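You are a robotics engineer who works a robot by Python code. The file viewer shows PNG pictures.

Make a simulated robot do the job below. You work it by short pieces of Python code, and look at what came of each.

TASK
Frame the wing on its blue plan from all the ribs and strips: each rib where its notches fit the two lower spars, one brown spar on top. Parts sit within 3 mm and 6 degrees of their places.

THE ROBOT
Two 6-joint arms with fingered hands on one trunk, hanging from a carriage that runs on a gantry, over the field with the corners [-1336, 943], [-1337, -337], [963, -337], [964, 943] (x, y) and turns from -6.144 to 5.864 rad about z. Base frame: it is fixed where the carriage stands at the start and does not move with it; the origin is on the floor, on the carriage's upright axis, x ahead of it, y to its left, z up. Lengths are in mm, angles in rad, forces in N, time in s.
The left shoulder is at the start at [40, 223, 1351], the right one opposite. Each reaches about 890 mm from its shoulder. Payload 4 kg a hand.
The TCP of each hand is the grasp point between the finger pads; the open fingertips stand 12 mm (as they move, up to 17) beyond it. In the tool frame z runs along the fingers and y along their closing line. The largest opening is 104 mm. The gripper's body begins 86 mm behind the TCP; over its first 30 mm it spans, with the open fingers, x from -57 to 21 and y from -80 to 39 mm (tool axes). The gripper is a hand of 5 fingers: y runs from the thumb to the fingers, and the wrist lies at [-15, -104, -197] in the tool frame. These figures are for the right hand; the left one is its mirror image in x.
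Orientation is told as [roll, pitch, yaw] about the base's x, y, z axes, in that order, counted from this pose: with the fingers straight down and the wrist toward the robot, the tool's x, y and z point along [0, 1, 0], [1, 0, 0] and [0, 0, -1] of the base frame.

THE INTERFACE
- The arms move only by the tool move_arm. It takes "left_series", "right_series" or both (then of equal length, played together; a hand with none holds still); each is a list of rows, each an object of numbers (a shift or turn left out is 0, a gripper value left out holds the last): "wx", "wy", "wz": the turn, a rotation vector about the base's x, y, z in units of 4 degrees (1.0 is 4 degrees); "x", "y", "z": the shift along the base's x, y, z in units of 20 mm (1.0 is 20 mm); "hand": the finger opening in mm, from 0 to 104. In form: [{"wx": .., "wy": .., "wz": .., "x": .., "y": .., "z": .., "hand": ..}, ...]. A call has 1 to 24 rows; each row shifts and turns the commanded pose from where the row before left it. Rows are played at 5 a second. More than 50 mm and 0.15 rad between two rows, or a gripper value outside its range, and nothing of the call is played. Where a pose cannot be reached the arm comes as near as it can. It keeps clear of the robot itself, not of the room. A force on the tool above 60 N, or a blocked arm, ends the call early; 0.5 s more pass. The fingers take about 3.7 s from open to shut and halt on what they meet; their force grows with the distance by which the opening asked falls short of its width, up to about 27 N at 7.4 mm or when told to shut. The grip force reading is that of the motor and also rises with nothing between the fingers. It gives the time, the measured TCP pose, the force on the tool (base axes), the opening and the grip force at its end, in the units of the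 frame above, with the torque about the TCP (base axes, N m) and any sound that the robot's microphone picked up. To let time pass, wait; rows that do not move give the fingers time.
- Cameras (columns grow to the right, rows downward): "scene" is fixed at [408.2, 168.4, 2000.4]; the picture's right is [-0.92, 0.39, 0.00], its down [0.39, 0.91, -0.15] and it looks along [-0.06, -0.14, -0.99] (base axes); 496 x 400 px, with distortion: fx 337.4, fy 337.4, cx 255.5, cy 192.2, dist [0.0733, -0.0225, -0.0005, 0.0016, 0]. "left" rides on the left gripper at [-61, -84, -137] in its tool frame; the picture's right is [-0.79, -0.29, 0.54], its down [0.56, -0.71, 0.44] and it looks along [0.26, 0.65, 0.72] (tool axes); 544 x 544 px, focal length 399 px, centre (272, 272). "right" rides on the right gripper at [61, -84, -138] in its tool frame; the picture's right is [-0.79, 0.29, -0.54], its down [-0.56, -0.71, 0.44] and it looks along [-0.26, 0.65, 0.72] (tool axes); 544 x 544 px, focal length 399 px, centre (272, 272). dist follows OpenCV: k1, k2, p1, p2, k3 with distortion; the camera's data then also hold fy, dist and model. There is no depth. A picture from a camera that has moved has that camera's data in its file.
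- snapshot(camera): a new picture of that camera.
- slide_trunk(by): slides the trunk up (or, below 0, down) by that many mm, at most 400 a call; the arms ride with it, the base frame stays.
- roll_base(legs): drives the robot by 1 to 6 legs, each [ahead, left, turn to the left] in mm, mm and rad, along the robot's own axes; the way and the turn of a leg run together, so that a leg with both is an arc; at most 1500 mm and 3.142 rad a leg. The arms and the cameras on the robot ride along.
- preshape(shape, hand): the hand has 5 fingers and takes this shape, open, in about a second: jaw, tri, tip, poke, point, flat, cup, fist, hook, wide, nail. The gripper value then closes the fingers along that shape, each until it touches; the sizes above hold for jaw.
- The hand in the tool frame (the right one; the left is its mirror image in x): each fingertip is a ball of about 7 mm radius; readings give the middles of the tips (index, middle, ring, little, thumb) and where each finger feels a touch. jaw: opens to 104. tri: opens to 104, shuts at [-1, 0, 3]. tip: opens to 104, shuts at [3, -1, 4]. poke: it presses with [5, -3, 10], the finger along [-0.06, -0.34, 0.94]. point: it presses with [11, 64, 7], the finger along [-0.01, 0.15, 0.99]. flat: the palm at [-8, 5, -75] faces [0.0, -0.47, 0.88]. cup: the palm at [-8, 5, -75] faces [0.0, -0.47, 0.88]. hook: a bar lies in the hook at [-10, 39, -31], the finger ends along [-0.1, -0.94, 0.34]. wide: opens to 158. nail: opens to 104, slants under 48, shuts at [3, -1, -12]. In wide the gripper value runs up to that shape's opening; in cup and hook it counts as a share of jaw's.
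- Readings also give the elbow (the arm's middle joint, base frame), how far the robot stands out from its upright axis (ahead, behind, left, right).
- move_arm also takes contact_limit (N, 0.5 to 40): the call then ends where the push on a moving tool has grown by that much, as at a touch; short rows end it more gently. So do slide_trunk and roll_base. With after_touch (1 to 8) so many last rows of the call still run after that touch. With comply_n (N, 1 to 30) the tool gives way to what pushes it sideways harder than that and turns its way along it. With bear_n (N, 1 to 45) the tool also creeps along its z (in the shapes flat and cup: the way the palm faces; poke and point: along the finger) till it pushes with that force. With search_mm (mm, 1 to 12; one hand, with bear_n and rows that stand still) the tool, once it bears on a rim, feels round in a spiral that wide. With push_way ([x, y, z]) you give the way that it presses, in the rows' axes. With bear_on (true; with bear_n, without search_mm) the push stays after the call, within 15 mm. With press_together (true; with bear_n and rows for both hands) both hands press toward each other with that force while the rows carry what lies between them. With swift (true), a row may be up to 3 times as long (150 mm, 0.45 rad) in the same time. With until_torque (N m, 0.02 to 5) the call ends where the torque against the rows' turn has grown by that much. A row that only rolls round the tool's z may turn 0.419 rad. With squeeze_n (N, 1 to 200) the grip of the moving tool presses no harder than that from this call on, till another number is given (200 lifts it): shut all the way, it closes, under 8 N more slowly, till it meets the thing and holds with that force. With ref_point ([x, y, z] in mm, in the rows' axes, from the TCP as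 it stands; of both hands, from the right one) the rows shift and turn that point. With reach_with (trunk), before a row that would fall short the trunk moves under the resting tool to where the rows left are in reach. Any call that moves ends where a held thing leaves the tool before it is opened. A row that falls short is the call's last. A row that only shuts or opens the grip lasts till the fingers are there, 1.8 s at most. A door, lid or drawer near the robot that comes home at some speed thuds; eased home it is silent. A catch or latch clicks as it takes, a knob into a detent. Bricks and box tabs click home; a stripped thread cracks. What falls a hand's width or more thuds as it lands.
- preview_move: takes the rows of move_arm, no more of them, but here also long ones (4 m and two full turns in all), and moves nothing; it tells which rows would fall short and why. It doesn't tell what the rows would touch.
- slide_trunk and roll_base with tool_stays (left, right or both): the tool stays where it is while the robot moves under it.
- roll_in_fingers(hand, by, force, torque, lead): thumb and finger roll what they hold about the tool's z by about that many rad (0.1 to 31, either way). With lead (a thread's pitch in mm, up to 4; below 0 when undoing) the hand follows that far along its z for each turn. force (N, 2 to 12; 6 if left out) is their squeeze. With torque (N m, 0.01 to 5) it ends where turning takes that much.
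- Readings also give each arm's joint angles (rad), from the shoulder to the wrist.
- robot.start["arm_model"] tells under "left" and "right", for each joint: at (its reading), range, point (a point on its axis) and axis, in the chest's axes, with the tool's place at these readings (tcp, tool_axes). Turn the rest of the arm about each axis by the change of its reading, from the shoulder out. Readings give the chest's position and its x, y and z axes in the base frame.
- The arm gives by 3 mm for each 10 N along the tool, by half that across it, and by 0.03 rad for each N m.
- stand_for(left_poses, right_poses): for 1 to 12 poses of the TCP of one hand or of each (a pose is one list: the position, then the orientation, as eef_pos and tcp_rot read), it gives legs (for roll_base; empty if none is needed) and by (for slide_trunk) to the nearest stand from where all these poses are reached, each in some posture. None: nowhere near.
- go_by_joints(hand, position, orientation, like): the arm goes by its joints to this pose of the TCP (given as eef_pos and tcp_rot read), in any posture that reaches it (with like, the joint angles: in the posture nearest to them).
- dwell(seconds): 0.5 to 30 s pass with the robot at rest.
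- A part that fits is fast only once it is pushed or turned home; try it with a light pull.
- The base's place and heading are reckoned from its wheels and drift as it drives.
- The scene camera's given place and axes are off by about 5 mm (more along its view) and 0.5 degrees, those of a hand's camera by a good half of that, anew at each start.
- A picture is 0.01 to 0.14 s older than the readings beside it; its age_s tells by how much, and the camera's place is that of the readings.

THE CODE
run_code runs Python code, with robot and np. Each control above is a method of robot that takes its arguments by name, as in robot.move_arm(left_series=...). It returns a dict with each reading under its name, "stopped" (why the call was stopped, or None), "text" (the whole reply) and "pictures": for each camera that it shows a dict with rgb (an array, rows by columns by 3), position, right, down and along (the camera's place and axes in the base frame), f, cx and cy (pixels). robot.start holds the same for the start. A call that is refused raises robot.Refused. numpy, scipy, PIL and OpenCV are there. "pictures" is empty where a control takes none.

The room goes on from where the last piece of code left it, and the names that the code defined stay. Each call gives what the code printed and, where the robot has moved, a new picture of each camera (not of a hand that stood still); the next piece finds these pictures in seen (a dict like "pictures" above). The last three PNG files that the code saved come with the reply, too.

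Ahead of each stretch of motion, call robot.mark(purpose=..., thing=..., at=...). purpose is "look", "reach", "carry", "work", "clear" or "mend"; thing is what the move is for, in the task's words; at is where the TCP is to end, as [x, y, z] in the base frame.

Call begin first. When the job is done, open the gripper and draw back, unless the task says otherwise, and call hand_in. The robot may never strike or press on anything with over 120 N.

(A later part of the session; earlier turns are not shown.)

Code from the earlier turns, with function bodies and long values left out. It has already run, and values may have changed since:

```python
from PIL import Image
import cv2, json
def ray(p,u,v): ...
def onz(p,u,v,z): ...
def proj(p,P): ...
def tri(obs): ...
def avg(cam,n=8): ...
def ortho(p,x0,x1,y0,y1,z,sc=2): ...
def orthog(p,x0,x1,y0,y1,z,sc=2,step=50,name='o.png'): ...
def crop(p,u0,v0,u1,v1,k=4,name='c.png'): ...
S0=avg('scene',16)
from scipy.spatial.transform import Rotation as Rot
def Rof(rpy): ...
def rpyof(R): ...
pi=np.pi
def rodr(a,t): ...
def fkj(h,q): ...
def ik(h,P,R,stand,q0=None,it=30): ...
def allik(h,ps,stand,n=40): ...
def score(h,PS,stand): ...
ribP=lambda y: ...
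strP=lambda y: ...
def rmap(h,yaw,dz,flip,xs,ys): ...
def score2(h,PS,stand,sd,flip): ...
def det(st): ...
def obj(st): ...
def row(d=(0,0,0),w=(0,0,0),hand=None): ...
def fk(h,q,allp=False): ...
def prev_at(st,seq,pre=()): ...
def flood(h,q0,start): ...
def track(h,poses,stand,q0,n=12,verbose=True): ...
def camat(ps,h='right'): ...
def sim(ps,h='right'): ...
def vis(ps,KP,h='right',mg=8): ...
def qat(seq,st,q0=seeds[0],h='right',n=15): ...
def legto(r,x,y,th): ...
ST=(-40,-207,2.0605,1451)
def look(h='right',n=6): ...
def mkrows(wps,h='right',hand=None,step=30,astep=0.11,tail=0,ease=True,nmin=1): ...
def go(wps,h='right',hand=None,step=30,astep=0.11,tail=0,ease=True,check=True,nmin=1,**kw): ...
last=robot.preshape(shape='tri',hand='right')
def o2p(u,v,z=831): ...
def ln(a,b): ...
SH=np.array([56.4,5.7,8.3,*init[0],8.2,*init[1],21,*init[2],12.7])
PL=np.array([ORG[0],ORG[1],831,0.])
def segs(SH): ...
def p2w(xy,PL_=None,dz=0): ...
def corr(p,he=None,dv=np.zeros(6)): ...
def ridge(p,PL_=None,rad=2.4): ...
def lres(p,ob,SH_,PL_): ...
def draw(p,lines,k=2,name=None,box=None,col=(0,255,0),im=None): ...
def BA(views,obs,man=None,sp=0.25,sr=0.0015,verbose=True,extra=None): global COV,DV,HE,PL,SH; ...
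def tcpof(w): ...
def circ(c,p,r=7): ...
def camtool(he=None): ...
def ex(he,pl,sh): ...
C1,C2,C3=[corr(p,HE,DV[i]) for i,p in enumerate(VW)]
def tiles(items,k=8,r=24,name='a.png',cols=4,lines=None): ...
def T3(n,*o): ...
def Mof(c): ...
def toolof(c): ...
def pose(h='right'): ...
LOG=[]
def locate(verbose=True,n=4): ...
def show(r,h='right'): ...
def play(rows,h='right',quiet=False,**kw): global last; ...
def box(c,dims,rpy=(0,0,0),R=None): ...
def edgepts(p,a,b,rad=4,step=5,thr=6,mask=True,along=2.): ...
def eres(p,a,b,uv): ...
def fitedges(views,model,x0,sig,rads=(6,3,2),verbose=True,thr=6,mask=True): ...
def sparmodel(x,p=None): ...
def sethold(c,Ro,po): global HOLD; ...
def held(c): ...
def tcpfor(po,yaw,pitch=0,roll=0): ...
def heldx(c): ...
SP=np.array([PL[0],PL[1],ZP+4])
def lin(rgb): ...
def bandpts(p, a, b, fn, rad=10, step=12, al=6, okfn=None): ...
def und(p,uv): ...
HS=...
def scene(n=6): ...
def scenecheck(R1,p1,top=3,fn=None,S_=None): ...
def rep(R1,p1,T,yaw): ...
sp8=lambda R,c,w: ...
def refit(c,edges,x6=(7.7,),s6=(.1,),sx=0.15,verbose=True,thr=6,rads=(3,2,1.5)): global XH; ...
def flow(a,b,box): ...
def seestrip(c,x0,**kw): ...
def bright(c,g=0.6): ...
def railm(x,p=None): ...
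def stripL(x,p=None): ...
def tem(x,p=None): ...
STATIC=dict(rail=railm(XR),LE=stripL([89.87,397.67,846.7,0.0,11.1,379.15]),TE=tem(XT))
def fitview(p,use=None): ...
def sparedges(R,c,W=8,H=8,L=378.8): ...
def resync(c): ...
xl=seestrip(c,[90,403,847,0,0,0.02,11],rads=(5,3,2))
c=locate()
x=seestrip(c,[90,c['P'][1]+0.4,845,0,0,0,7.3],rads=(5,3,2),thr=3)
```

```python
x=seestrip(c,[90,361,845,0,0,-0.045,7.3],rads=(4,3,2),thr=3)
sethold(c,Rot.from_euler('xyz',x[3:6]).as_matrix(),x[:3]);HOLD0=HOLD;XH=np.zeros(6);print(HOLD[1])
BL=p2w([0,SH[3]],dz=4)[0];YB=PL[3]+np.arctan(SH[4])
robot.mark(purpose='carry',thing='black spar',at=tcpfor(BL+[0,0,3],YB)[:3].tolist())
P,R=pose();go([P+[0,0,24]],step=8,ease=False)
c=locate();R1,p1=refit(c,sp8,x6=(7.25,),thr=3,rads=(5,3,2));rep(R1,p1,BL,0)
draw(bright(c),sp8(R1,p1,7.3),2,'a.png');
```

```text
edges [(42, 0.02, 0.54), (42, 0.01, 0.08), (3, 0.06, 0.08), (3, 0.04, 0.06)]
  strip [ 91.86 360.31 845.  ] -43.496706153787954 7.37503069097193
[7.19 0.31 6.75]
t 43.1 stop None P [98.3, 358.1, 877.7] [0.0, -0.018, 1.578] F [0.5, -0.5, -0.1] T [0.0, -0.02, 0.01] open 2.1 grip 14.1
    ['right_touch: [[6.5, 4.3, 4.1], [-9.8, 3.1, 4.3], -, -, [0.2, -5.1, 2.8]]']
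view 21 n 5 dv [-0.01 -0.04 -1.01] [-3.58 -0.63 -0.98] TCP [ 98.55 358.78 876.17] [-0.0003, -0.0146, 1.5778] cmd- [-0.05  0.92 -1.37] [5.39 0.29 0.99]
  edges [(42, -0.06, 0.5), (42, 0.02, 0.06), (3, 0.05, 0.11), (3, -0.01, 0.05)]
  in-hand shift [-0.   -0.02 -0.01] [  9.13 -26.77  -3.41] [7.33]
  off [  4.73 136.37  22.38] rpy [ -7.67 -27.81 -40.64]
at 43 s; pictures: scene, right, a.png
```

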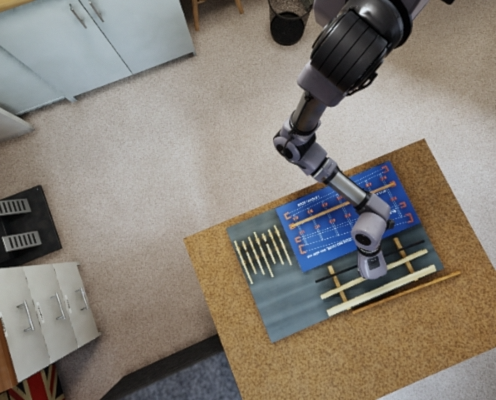

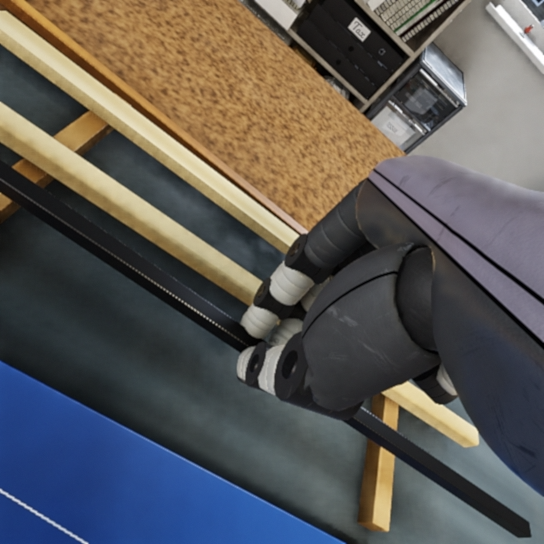

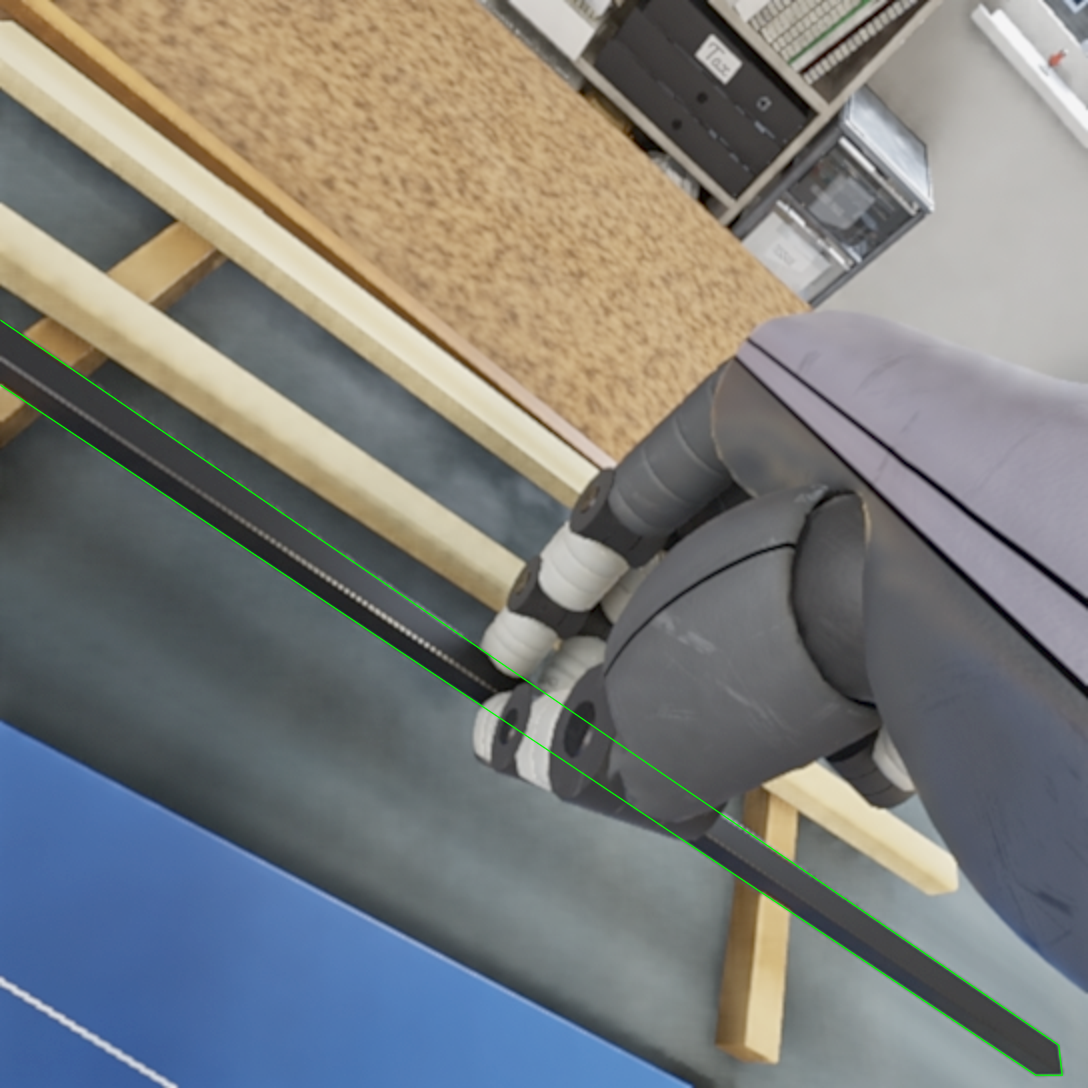

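```python
seestrip(LOG[19],[90,363.5,845,0,0,-0.02,7.3],rads=(5,3,2),thr=3)
c0=LOG[20]
def m2(x,p=None):
    R=Rot.from_euler('xyz',[0,x[2],x[3]]).as_matrix();return sparedges(R,np.array([x[0],x[1],845-119*x[2]]),x[4],x[4])
x=fitedges([c0],m2,[90.6,360,-0.002,-0.045,7.35],[.02,2,.02,.02,.1],rads=(3,2),thr=3);print(x,x[2:4]*1e3)
sethold(c0,Rot.from_euler('xyz',[0,x[2],x[3]]).as_matrix(),np.array([x[0],x[1],845-119*x[2]]));HOLD0=HOLD
XH=np.array([0,0,0,0,-.024,-.004]);R1,p1=refit(c,sp8,x6=(7.3,),thr=3)
t=tcpfor(BL+[0,0,13.5],YB,0.02);P,R=pose()
go([P+[0,-25,10],np.r_[t[:3]+[0,30,16],t[3:]],np.r_[t[:3]+[0,4,7],t[3:]],t],step=20,tail=2)
c=locate();R1,p1=refit(c,sp8,x6=(7.3,),thr=3,rads=(4,2,1.5));rep(R1,p1,BL,YB)
dark=lambda rgb:-lin(rgb)[...,2]
scenecheck(R1,p1,fn=dark)
draw(c,sp8(R1,p1,7.3),2,'a.png');
```

```text
edges [(40, -0.01, 0.47), (41, -0.0, 0.09), (3, -0.06, 0.07), (3, 0.13, 0.01)]
  strip [ 89.96 363.94 845.  ] -13.284568795198604 7.272027616401786
  edges [(41, 0.01, 0.56), (43, 0.0, 0.06), (3, 0.04, 0.08), (3, 0.03, 0.06)]
[ 90.6  360.17  -0.    -0.05   7.35] [ -2.51 -45.08]
  edges [(42, -0.04, 0.46), (43, 0.02, 0.07), (3, 0.06, 0.12), (3, -0.02, 0.06)]
  in-hand shift [-0.   -0.03  0.  ] [  4.5  -27.06  -3.42] [7.32]
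t 45.6 stop None P [95.9, 222.6, 865.4] [0.048, -0.024, 1.544] F [-0.4, 0.4, -0.4] T [-0.02, 0.01, 0.01] open 0.7 grip 13.4
    ['left_mean force: [-0.28, 0.04, -0.15]', 'right_mean force: [0.0, -0.17, 0.02]', 'right_touch: [[6.7, 3.2, 4.3], [-10.4, 3.1, 4.1], -, -, [0.6, -4.8, 2.8]]']
view 22 n 198 dv [-0.34 -0.26 -0.11] [-0.67  0.77  0.42] TCP [ 96.02 222.3  865.69] [0.0481, -0.0258, 1.5414] cmd- [-0.67  0.82 -0.45] [-0.28  2.14  0.93]
  edges [(42, -0.03, 0.26), (43, -0.02, 0.46), (3, -0.13, 0.07), (3, 0.19, 0.05)]
  in-hand shift [-0.   -0.26  0.14] [ 11.17 -14.36 -10.33] [7.3]
  off [ 0.6  -0.13 12.54] rpy [-1.15 30.62  7.16]
  scene: dyaw 5.6 mrad, dy 0.70 17 sd 0.62
at 46 s; pictures: scene, right, a.png
```

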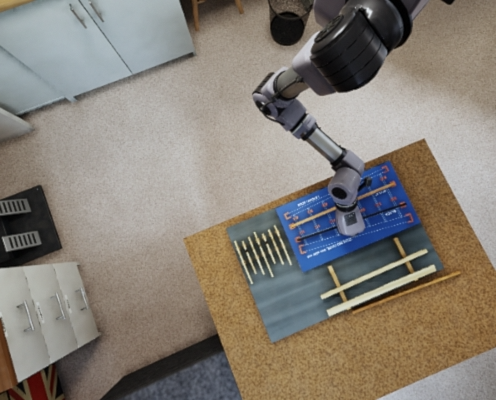

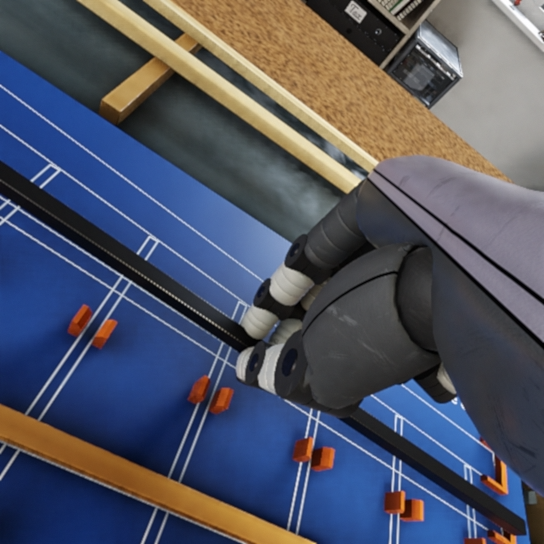

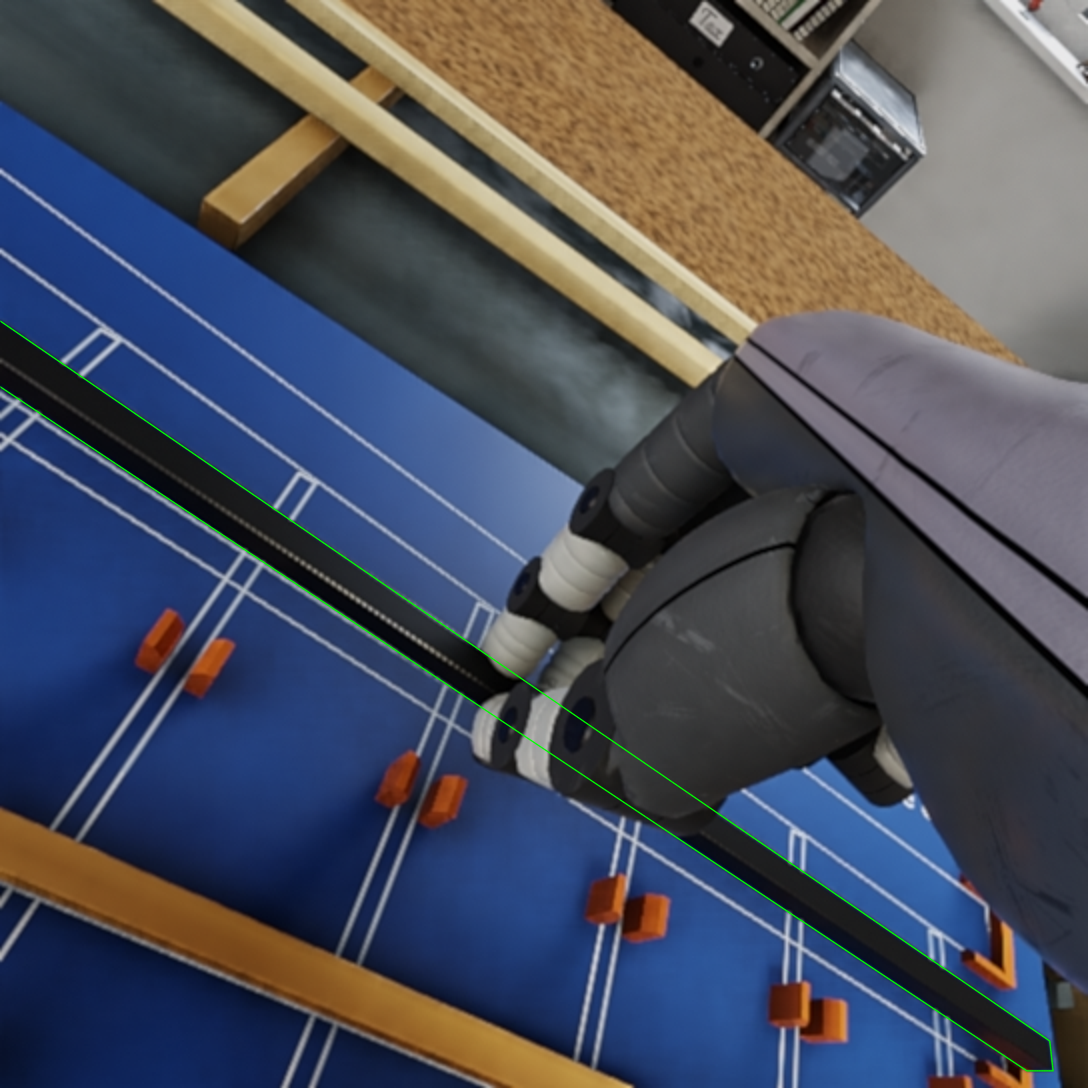

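```python
Sc=scene(8);Sb=corr(S0,HS)
def strip_ortho(S_,R1,p1,half=215,w=22,sc=3,top=4):
    a,o=np.meshgrid(np.arange(-half,half,1/sc),np.arange(w,-w,-1/(2*sc)))
    X=np.stack([a.ravel(),o.ravel(),np.full(a.size,top)],1)@R1.T+p1;uv=proj(S_,X).astype(np.float32)
    im=cv2.remap(S_['rgb'],uv[:,0].reshape(a.shape),uv[:,1].reshape(a.shape),cv2.INTER_CUBIC).copy()
    im[im.shape[0]//2,::6]=(0,255,0)
    for e in(-190,190):im[::6,int((e+half)*sc)]=(0,255,0)
    return im
Image.fromarray(np.vstack([strip_ortho(Sc,R1,p1),strip_ortho(Sb,R1,p1)])).save('a.png')
for fn in (dark,lambda r:lin(r)@[1,0,-1],lambda r:r.astype(float)@[1,0,-1]):
    u=bandpts(Sc,p1+R1@[-172,0,3],p1+R1@[172,0,3],fn(Sc['rgb']),11);print(u[:,4])
```

```text
[ -0.36   0.05   0.9    0.97   1.35  -0.72  -1.02  -0.18  -0.23  -0.16
  -0.02   0.62   2.51   2.2    2.44   2.64   2.7  -10.71   0.35   0.74
   1.29   1.35   1.24   0.9    1.28   1.45   1.19   1.11]
[-0.45 -0.09  0.53  0.59  0.9  -0.54 -0.78 -0.18 -0.21 -0.18 -0.05 -0.15
  1.2   1.82  1.99  2.22  2.42  3.84  0.34  0.51  1.    1.04  0.86  0.68
  1.02  1.05  0.79  0.81]
[-0.25 -0.13 -0.03  0.07 -0.05 -0.09 -0.13 -0.11 -0.06 -0.32 -0.34 -0.46
 -0.18  0.05  0.09  0.96  1.46  4.44 -0.3  -0.32 -0.16 -0.1  -0.15  0.11
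  0.24  0.04 -0.03 -0.01]
at 46 s; pictures: a.png
```

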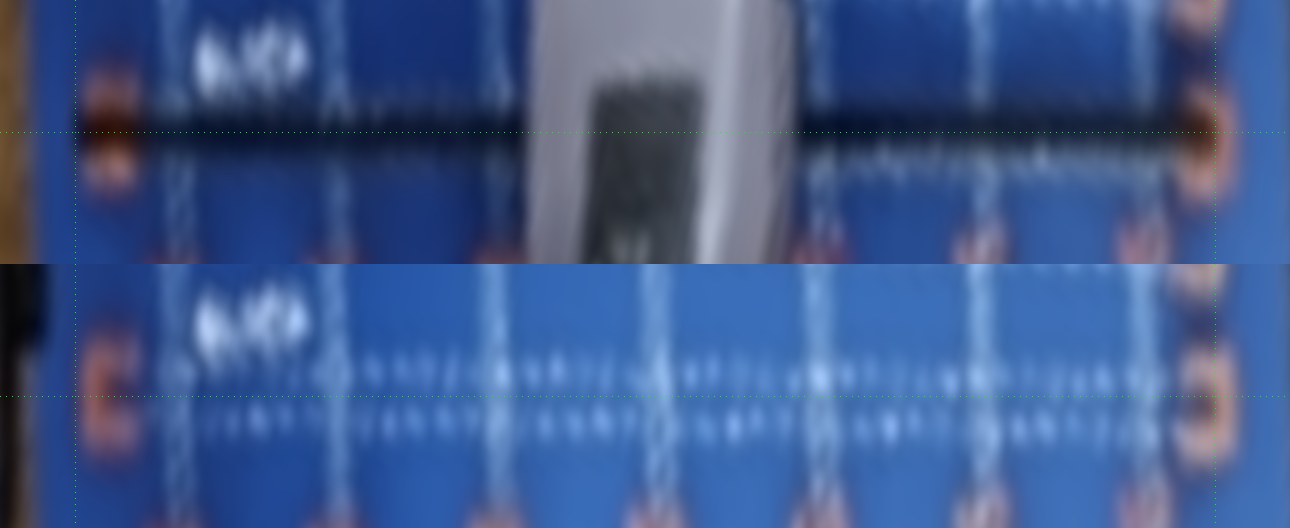

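```python
dark=lambda r:r.astype(float)@[1,0,-1]
go([tcpfor(BL+[-.2,0,11.5],YB,0.022),tcpfor(BL+[-.2,0,7.5],YB,0.014)],step=2.5,ease=False,tail=2)
c=locate();R1,p1=refit(c,sp8,x6=(7.3,),thr=3,rads=(3,2,1.5));rep(R1,p1,BL,YB);scenecheck(R1,p1,fn=dark);
```

```text
t 46.6 stop None P [93.2, 222.9, 861.2] [0.034, -0.019, 1.534] F [1.3, 0.0, -0.1] T [-0.02, 0.01, -0.01] open 0.7 grip 13.8
    ['left_mean force: [-0.07, 0.27, 0.24]', 'right_mean force: [-0.3, -0.35, -0.26]', 'right_touch: [[6.2, 4.0, 3.7], [-9.6, 3.2, 3.8], -, -, [-0.2, -4.8, 1.9]]']
view 23 n 207 dv [-0.44 -0.04 -1.49] [-0.74  0.02  1.02] TCP [ 93.87 222.57 861.18] [0.0335, -0.0196, 1.5325] cmd- [ 0.59  0.67 -0.83] [ 6.29 -0.22  3.03]
  edges [(42, -0.03, 0.27), (42, 0.01, 0.09), (3, 0.09, 0.02), (3, -0.1, 0.01)]
  in-hand shift [ 0.   -0.22  0.13] [ 17.05 -13.18  -8.95] [7.28]
  off [-1.49  0.04  7.92] rpy [-12.7   16.77  -3.51]
  scene: dyaw 1.1 mrad, dy 0.29 17 sd 0.36
at 47 s; pictures: scene, right
```

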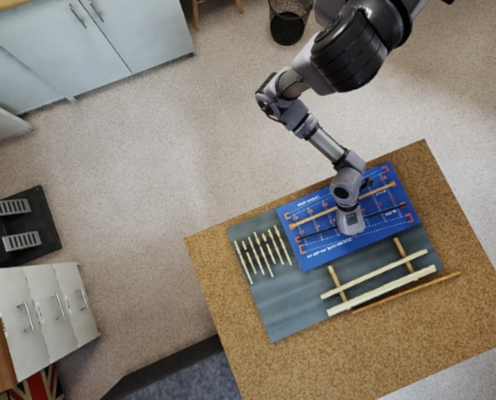

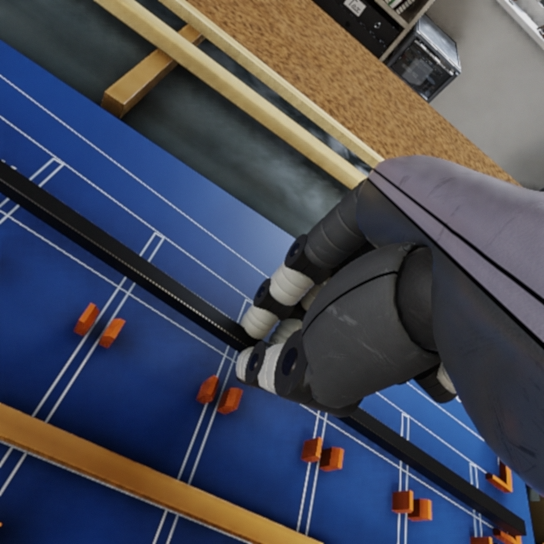

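```python
def refit(c,edges,x6=(7.7,),s6=(.1,),sx=0.15,verbose=True,thr=6,rads=(3,2,1.5)):
    global XH
    Ro,po=c['R']@HOLD0[0],c['P']+c['R']@HOLD0[1];g=c['P']+c['R']@[-1,0,3.5]
    def ps(x):
        D=Rot.from_rotvec(c['R']@x[3:6]).as_matrix();return D@Ro,g+c['R']@x[:3]+D@(po-g)
    x=fitedges([c],lambda x,p:edges(*ps(x),*x[6:]),np.r_[0,0,0,0,XH[4:6],x6],np.r_[sx,.2,.2,.002,.03,.03,s6],rads=rads,verbose=verbose,thr=thr)
    R1,p1=ps(x);sethold(c,R1,p1);XH=x[:6]
    if verbose:print('  in-hand shift',x[:3],x[3:6]*1e3,x[6:])
    return R1,p1
play([row((1.0,-0.1,-1.2),(0,0,0.0025)),row((0,0,-1.8),(0,-0.004,0)),row((0,0,-1.7),(0,-0.004,0)),row(),row()])
c=locate();R1,p1=refit(c,sp8,x6=(7.3,),thr=3,rads=(3,2,1.5));rep(R1,p1,BL,YB);scenecheck(R1,p1,fn=dark);
```

```text
t 47.7 stop None P [95.4, 223.2, 856.4] [0.024, -0.017, 1.534] F [-0.2, -0.4, 0.1] T [0.03, 0.02, 0.02] open 0.7 grip 14.0
    ['left_mean force: [-0.17, -0.28, -0.36]', 'right_mean force: [0.07, -0.38, -0.37]', 'right_touch: [[5.6, 4.4, 3.5], [-9.7, 2.6, 4.5], -, -, [0.0, -5.1, 3.0]]']
view 24 n 156 dv [-0.22 -0.09 -0.9 ] [-2.22  2.6   1.  ] TCP [ 95.29 222.31 856.18] [0.0231, -0.0196, 1.5331] cmd- [ 0.17  0.82 -0.53] [6.66 2.24 5.17]
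  edges [(42, -0.04, 0.37), (43, -0.02, 0.55), (3, -0.05, 0.08), (2, -0.39, 0.3)]
  in-hand shift [ 0.05 -0.27  0.28] [  0.2  -13.34 -10.98] [7.41]
  off [-0.04 -0.12  2.67] rpy [ 4.6   6.92 -1.23]
  scene: dyaw 1.9 mrad, dy 0.08 17 sd 0.21
at 48 s; pictures: scene, right
```

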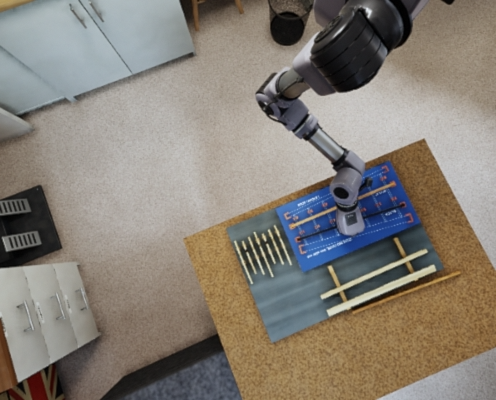

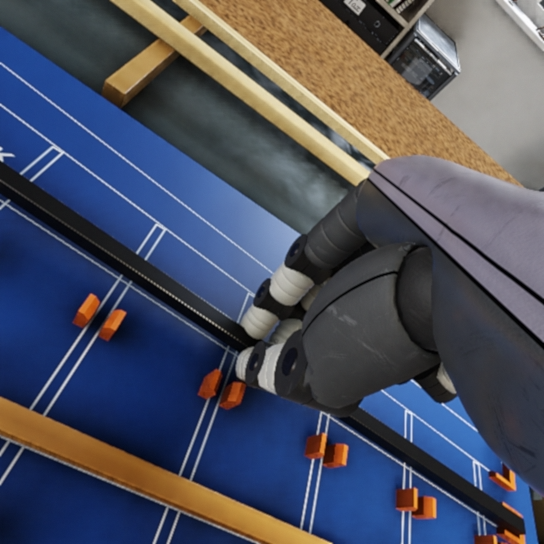

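```python
robot.mark(purpose='clear',thing='black spar',at=[97,223,885])
play([row(hand=11)])
play([row((0.5,0.3,3)),row((0.5,0,10)),row((0,0,15))])
c=locate()
x=fitedges([c],sparmodel,np.r_[BL,0,0,YB,7.3],[3,3,.01,1e-4,1e-5,.02,.2],rads=(3,2,1.5));print('black',x[:3]-BL,(x[5]-YB)*1e3,x[6])
Sc=scenecheck(rodr([0,0,1],YB),BL,fn=dark);scenecheck(rodr([0,0,1],PL[3]),SP,S_=Sc)
draw(c,box(BL,(380,8,8),(0,0,YB)),2,'a.png');
orthog(Sc,290,500,100,310,858,5,25,'b.png');
```

```text
t 49.2 stop None P [95.7, 225.0, 856.5] [0.024, -0.019, 1.534] F [0.2, 2.9, -0.1] T [0.01, 0.0, 0.01] open 13.6 grip 0.0
    ['left_mean force: [0.08, 0.05, 0.06]', 'right_mean force: [0.12, 1.25, 0.19]', 'right_touch: [-, -, -, -, [1.8, -20.8, 1.9]]']
t 50.4 stop None P [95.6, 223.4, 883.8] [0.024, -0.017, 1.534] F [0.1, 0.2, 0.2] T [0.03, -0.04, 0.0] open 12.5 grip 0.0
view 25 n 178 dv [ 0.38 -0.13 -0.14] [-0.49  1.85 -0.16] TCP [ 97.14 222.25 883.83] [0.0226, -0.0188, 1.5327] cmd- [-0.69  1.19 -0.18] [7.48 2.71 5.58]
  edges [(42, -0.02, 0.39), (45, 0.0, 0.09), (3, -0.02, 0.03)]
black [-0.56  0.3  -0.  ] 0.3787841316076207 7.286742794570204
  scene: dyaw 0.7 mrad, dy 0.09 17 sd 0.20
  scene: dyaw -0.5 mrad, dy -0.27 16 sd 0.21
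at 50 s; pictures: scene, right, a.png, b.png
```

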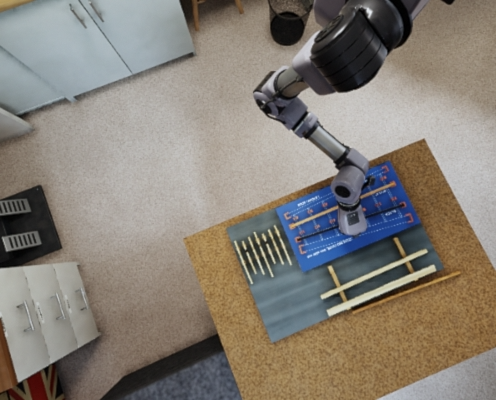

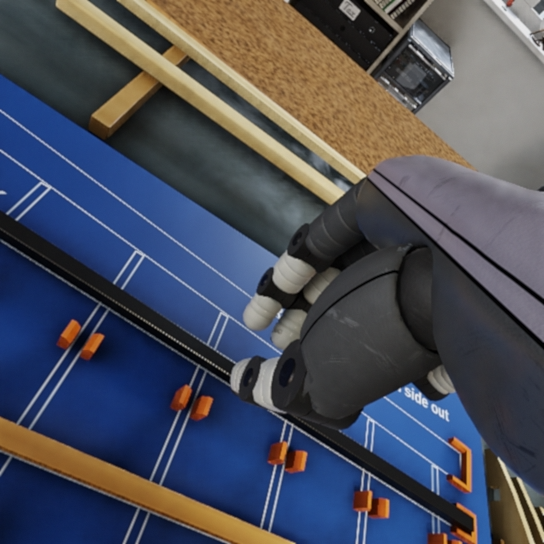

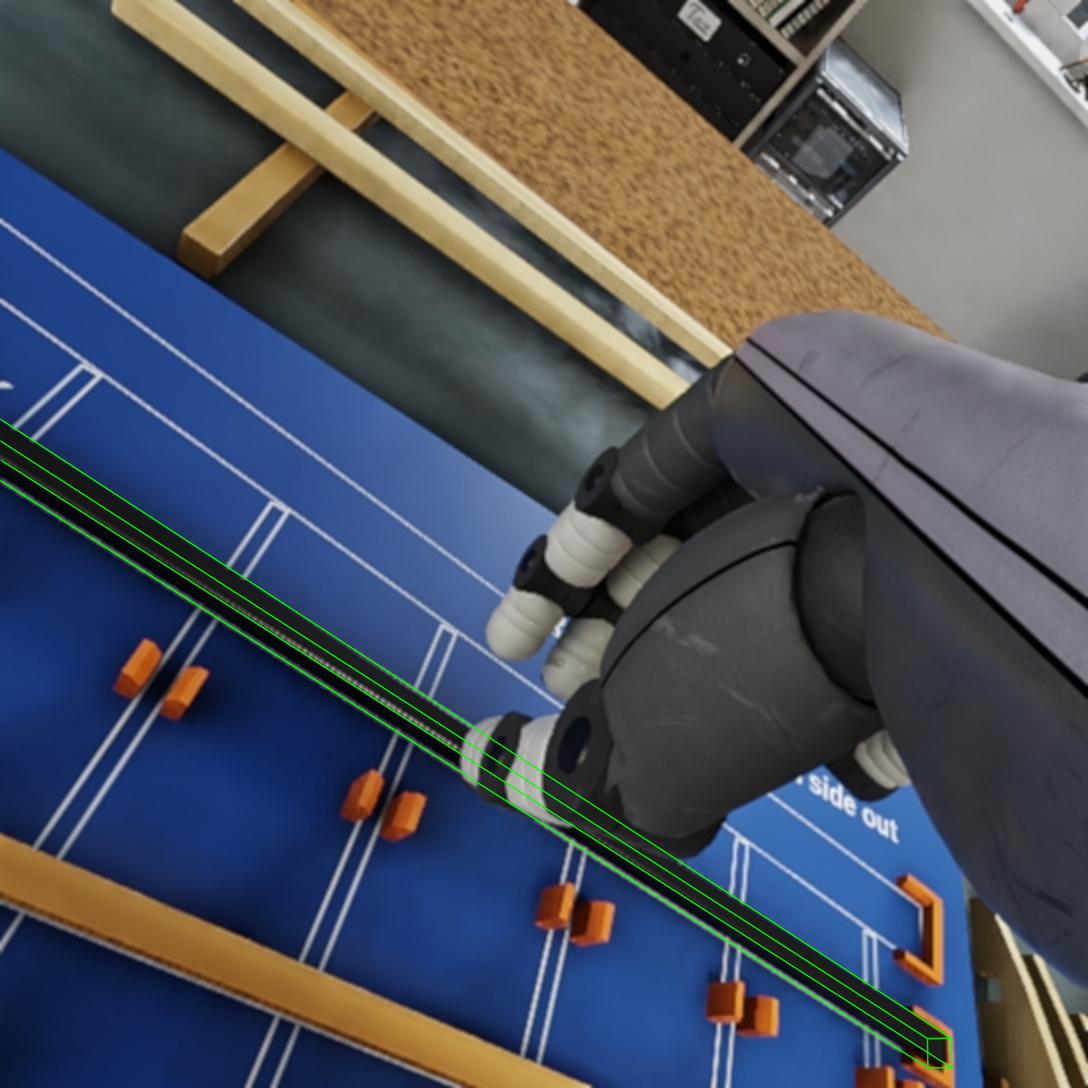

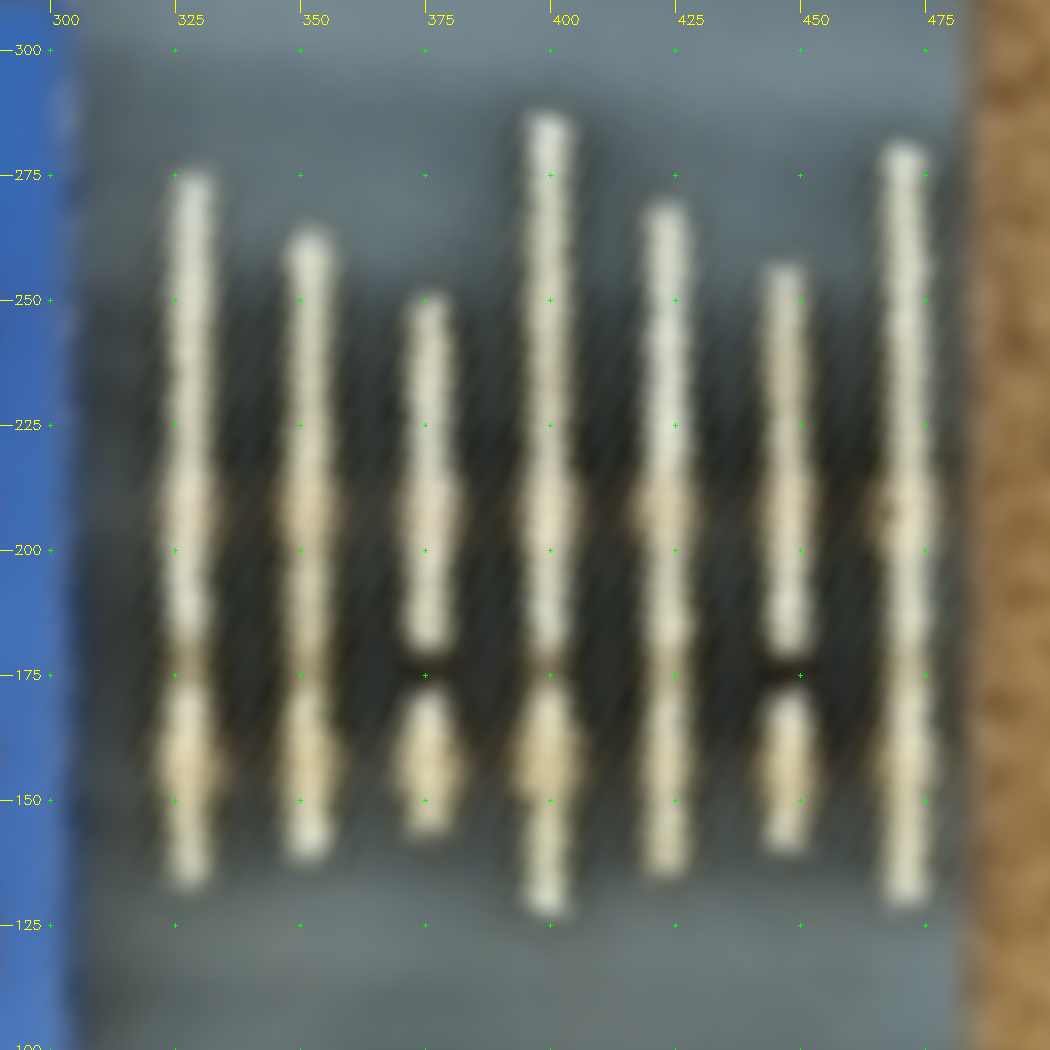

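```python
robot.mark(purpose='reach',thing='rib',at=[326,195,858])
W=[(105,250,912,0,0,2.2),(170,245,915,0,0,3.05),(290,200,905,0,0,pi),(326,195,895,0,0,pi)]
print(track('right',[(97,222,884,0,0,1.53)]+W,ST,last['right_joint angles'],verbose=False))
go(W,hand=13,astep=0.125,step=32,tail=1)
STATIC0=STATIC;STATIC={}
c=locate();B1=c;print(last['right_joint angles'])
crop(c,0,0,544,544,2,'a.png');
```

```text
[0.4  0.41 0.3  0.17 0.17]
t 54.6 stop None P [323.6, 196.5, 894.7] [0.002, -0.003, -3.141] F [-0.2, 0.6, 0.7] T [-0.01, 0.0, 0.0] open 13.7 grip 0.0
view 26 n 231 dv [-0.44 -0.54 -0.22] [0.54 0.75 1.04] TCP [325.93 196.06 894.65] [0.0002, -0.0036, -3.1403] cmd- [-0.61  0.13  0.17] [-2.85  3.69  4.42]
[-0.833, 1.276, 0.0, 1.58, 2.288, -0.67, -1.876]
at 55 s; pictures: scene, right, a.png
```

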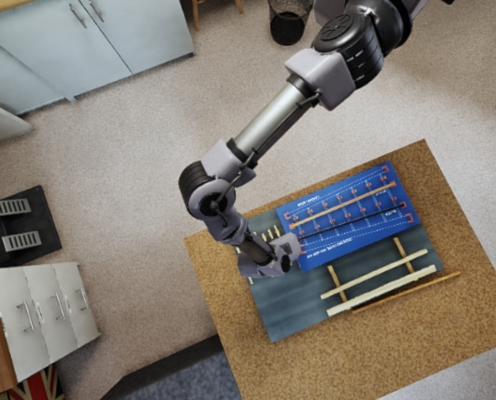

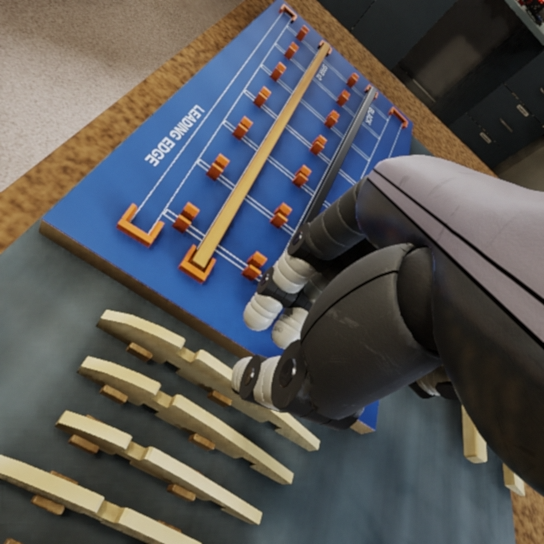

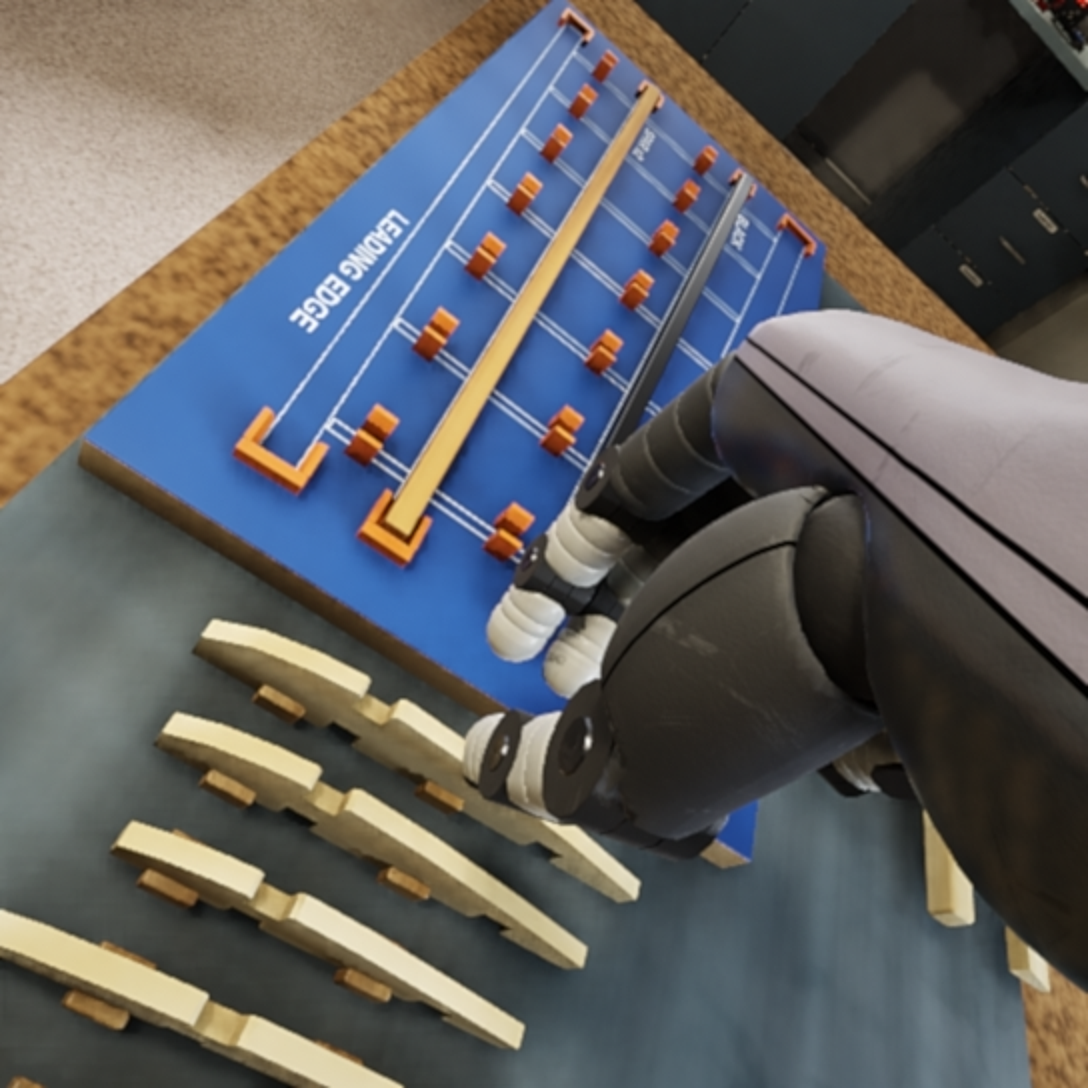

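```python
def face(p,x,y0=120,y1=290,z0=822,z1=872,sc=8,lines=None):
    Y,Z=np.meshgrid(np.arange(y0,y1,1/sc),np.arange(z1,z0,-1/sc))
    uv=proj(p,np.stack([np.full(Y.size,x),Y.ravel(),Z.ravel()],1)).astype(np.float32)
    im=cv2.remap(p['rgb'],uv[:,0].reshape(Y.shape),uv[:,1].reshape(Y.shape),cv2.INTER_CUBIC).copy()
    for y in range(int(np.ceil(y0/10)*10),int(y1),10):
        cv2.putText(im,str(y),(int((y-y0)*sc)+2,12),0,.4,(255,255,0),1)
        for z in range(int(np.ceil(z0/10)*10),int(z1),10):
            cv2.drawMarker(im,(int((y-y0)*sc),int((z1-z)*sc)),(0,255,0),cv2.MARKER_CROSS,5,1);cv2.putText(im,str(z),(2,int((z1-z)*sc)+12),0,.4,(255,255,0),1)
    for l in lines or []:
        l=np.array(l);cv2.polylines(im,[np.round(np.stack([(l[:,0]-y0)*sc,(z1-l[:,1])*sc],1)*16).astype(np.int32)],False,(255,0,255),1,cv2.LINE_AA,4)
    return im
Image.fromarray(np.vstack([face(B1,330.3),face(C1,325.3),face(B1,354.3),face(C1,349.3)])).save('a.png')
crop(B1,40,295,330,544,5,'b.png');crop(bright(C1,.8),10,450,200,544,8,'c.png');
```

```text
at 55 s; pictures: a.png, b.png, c.png
```

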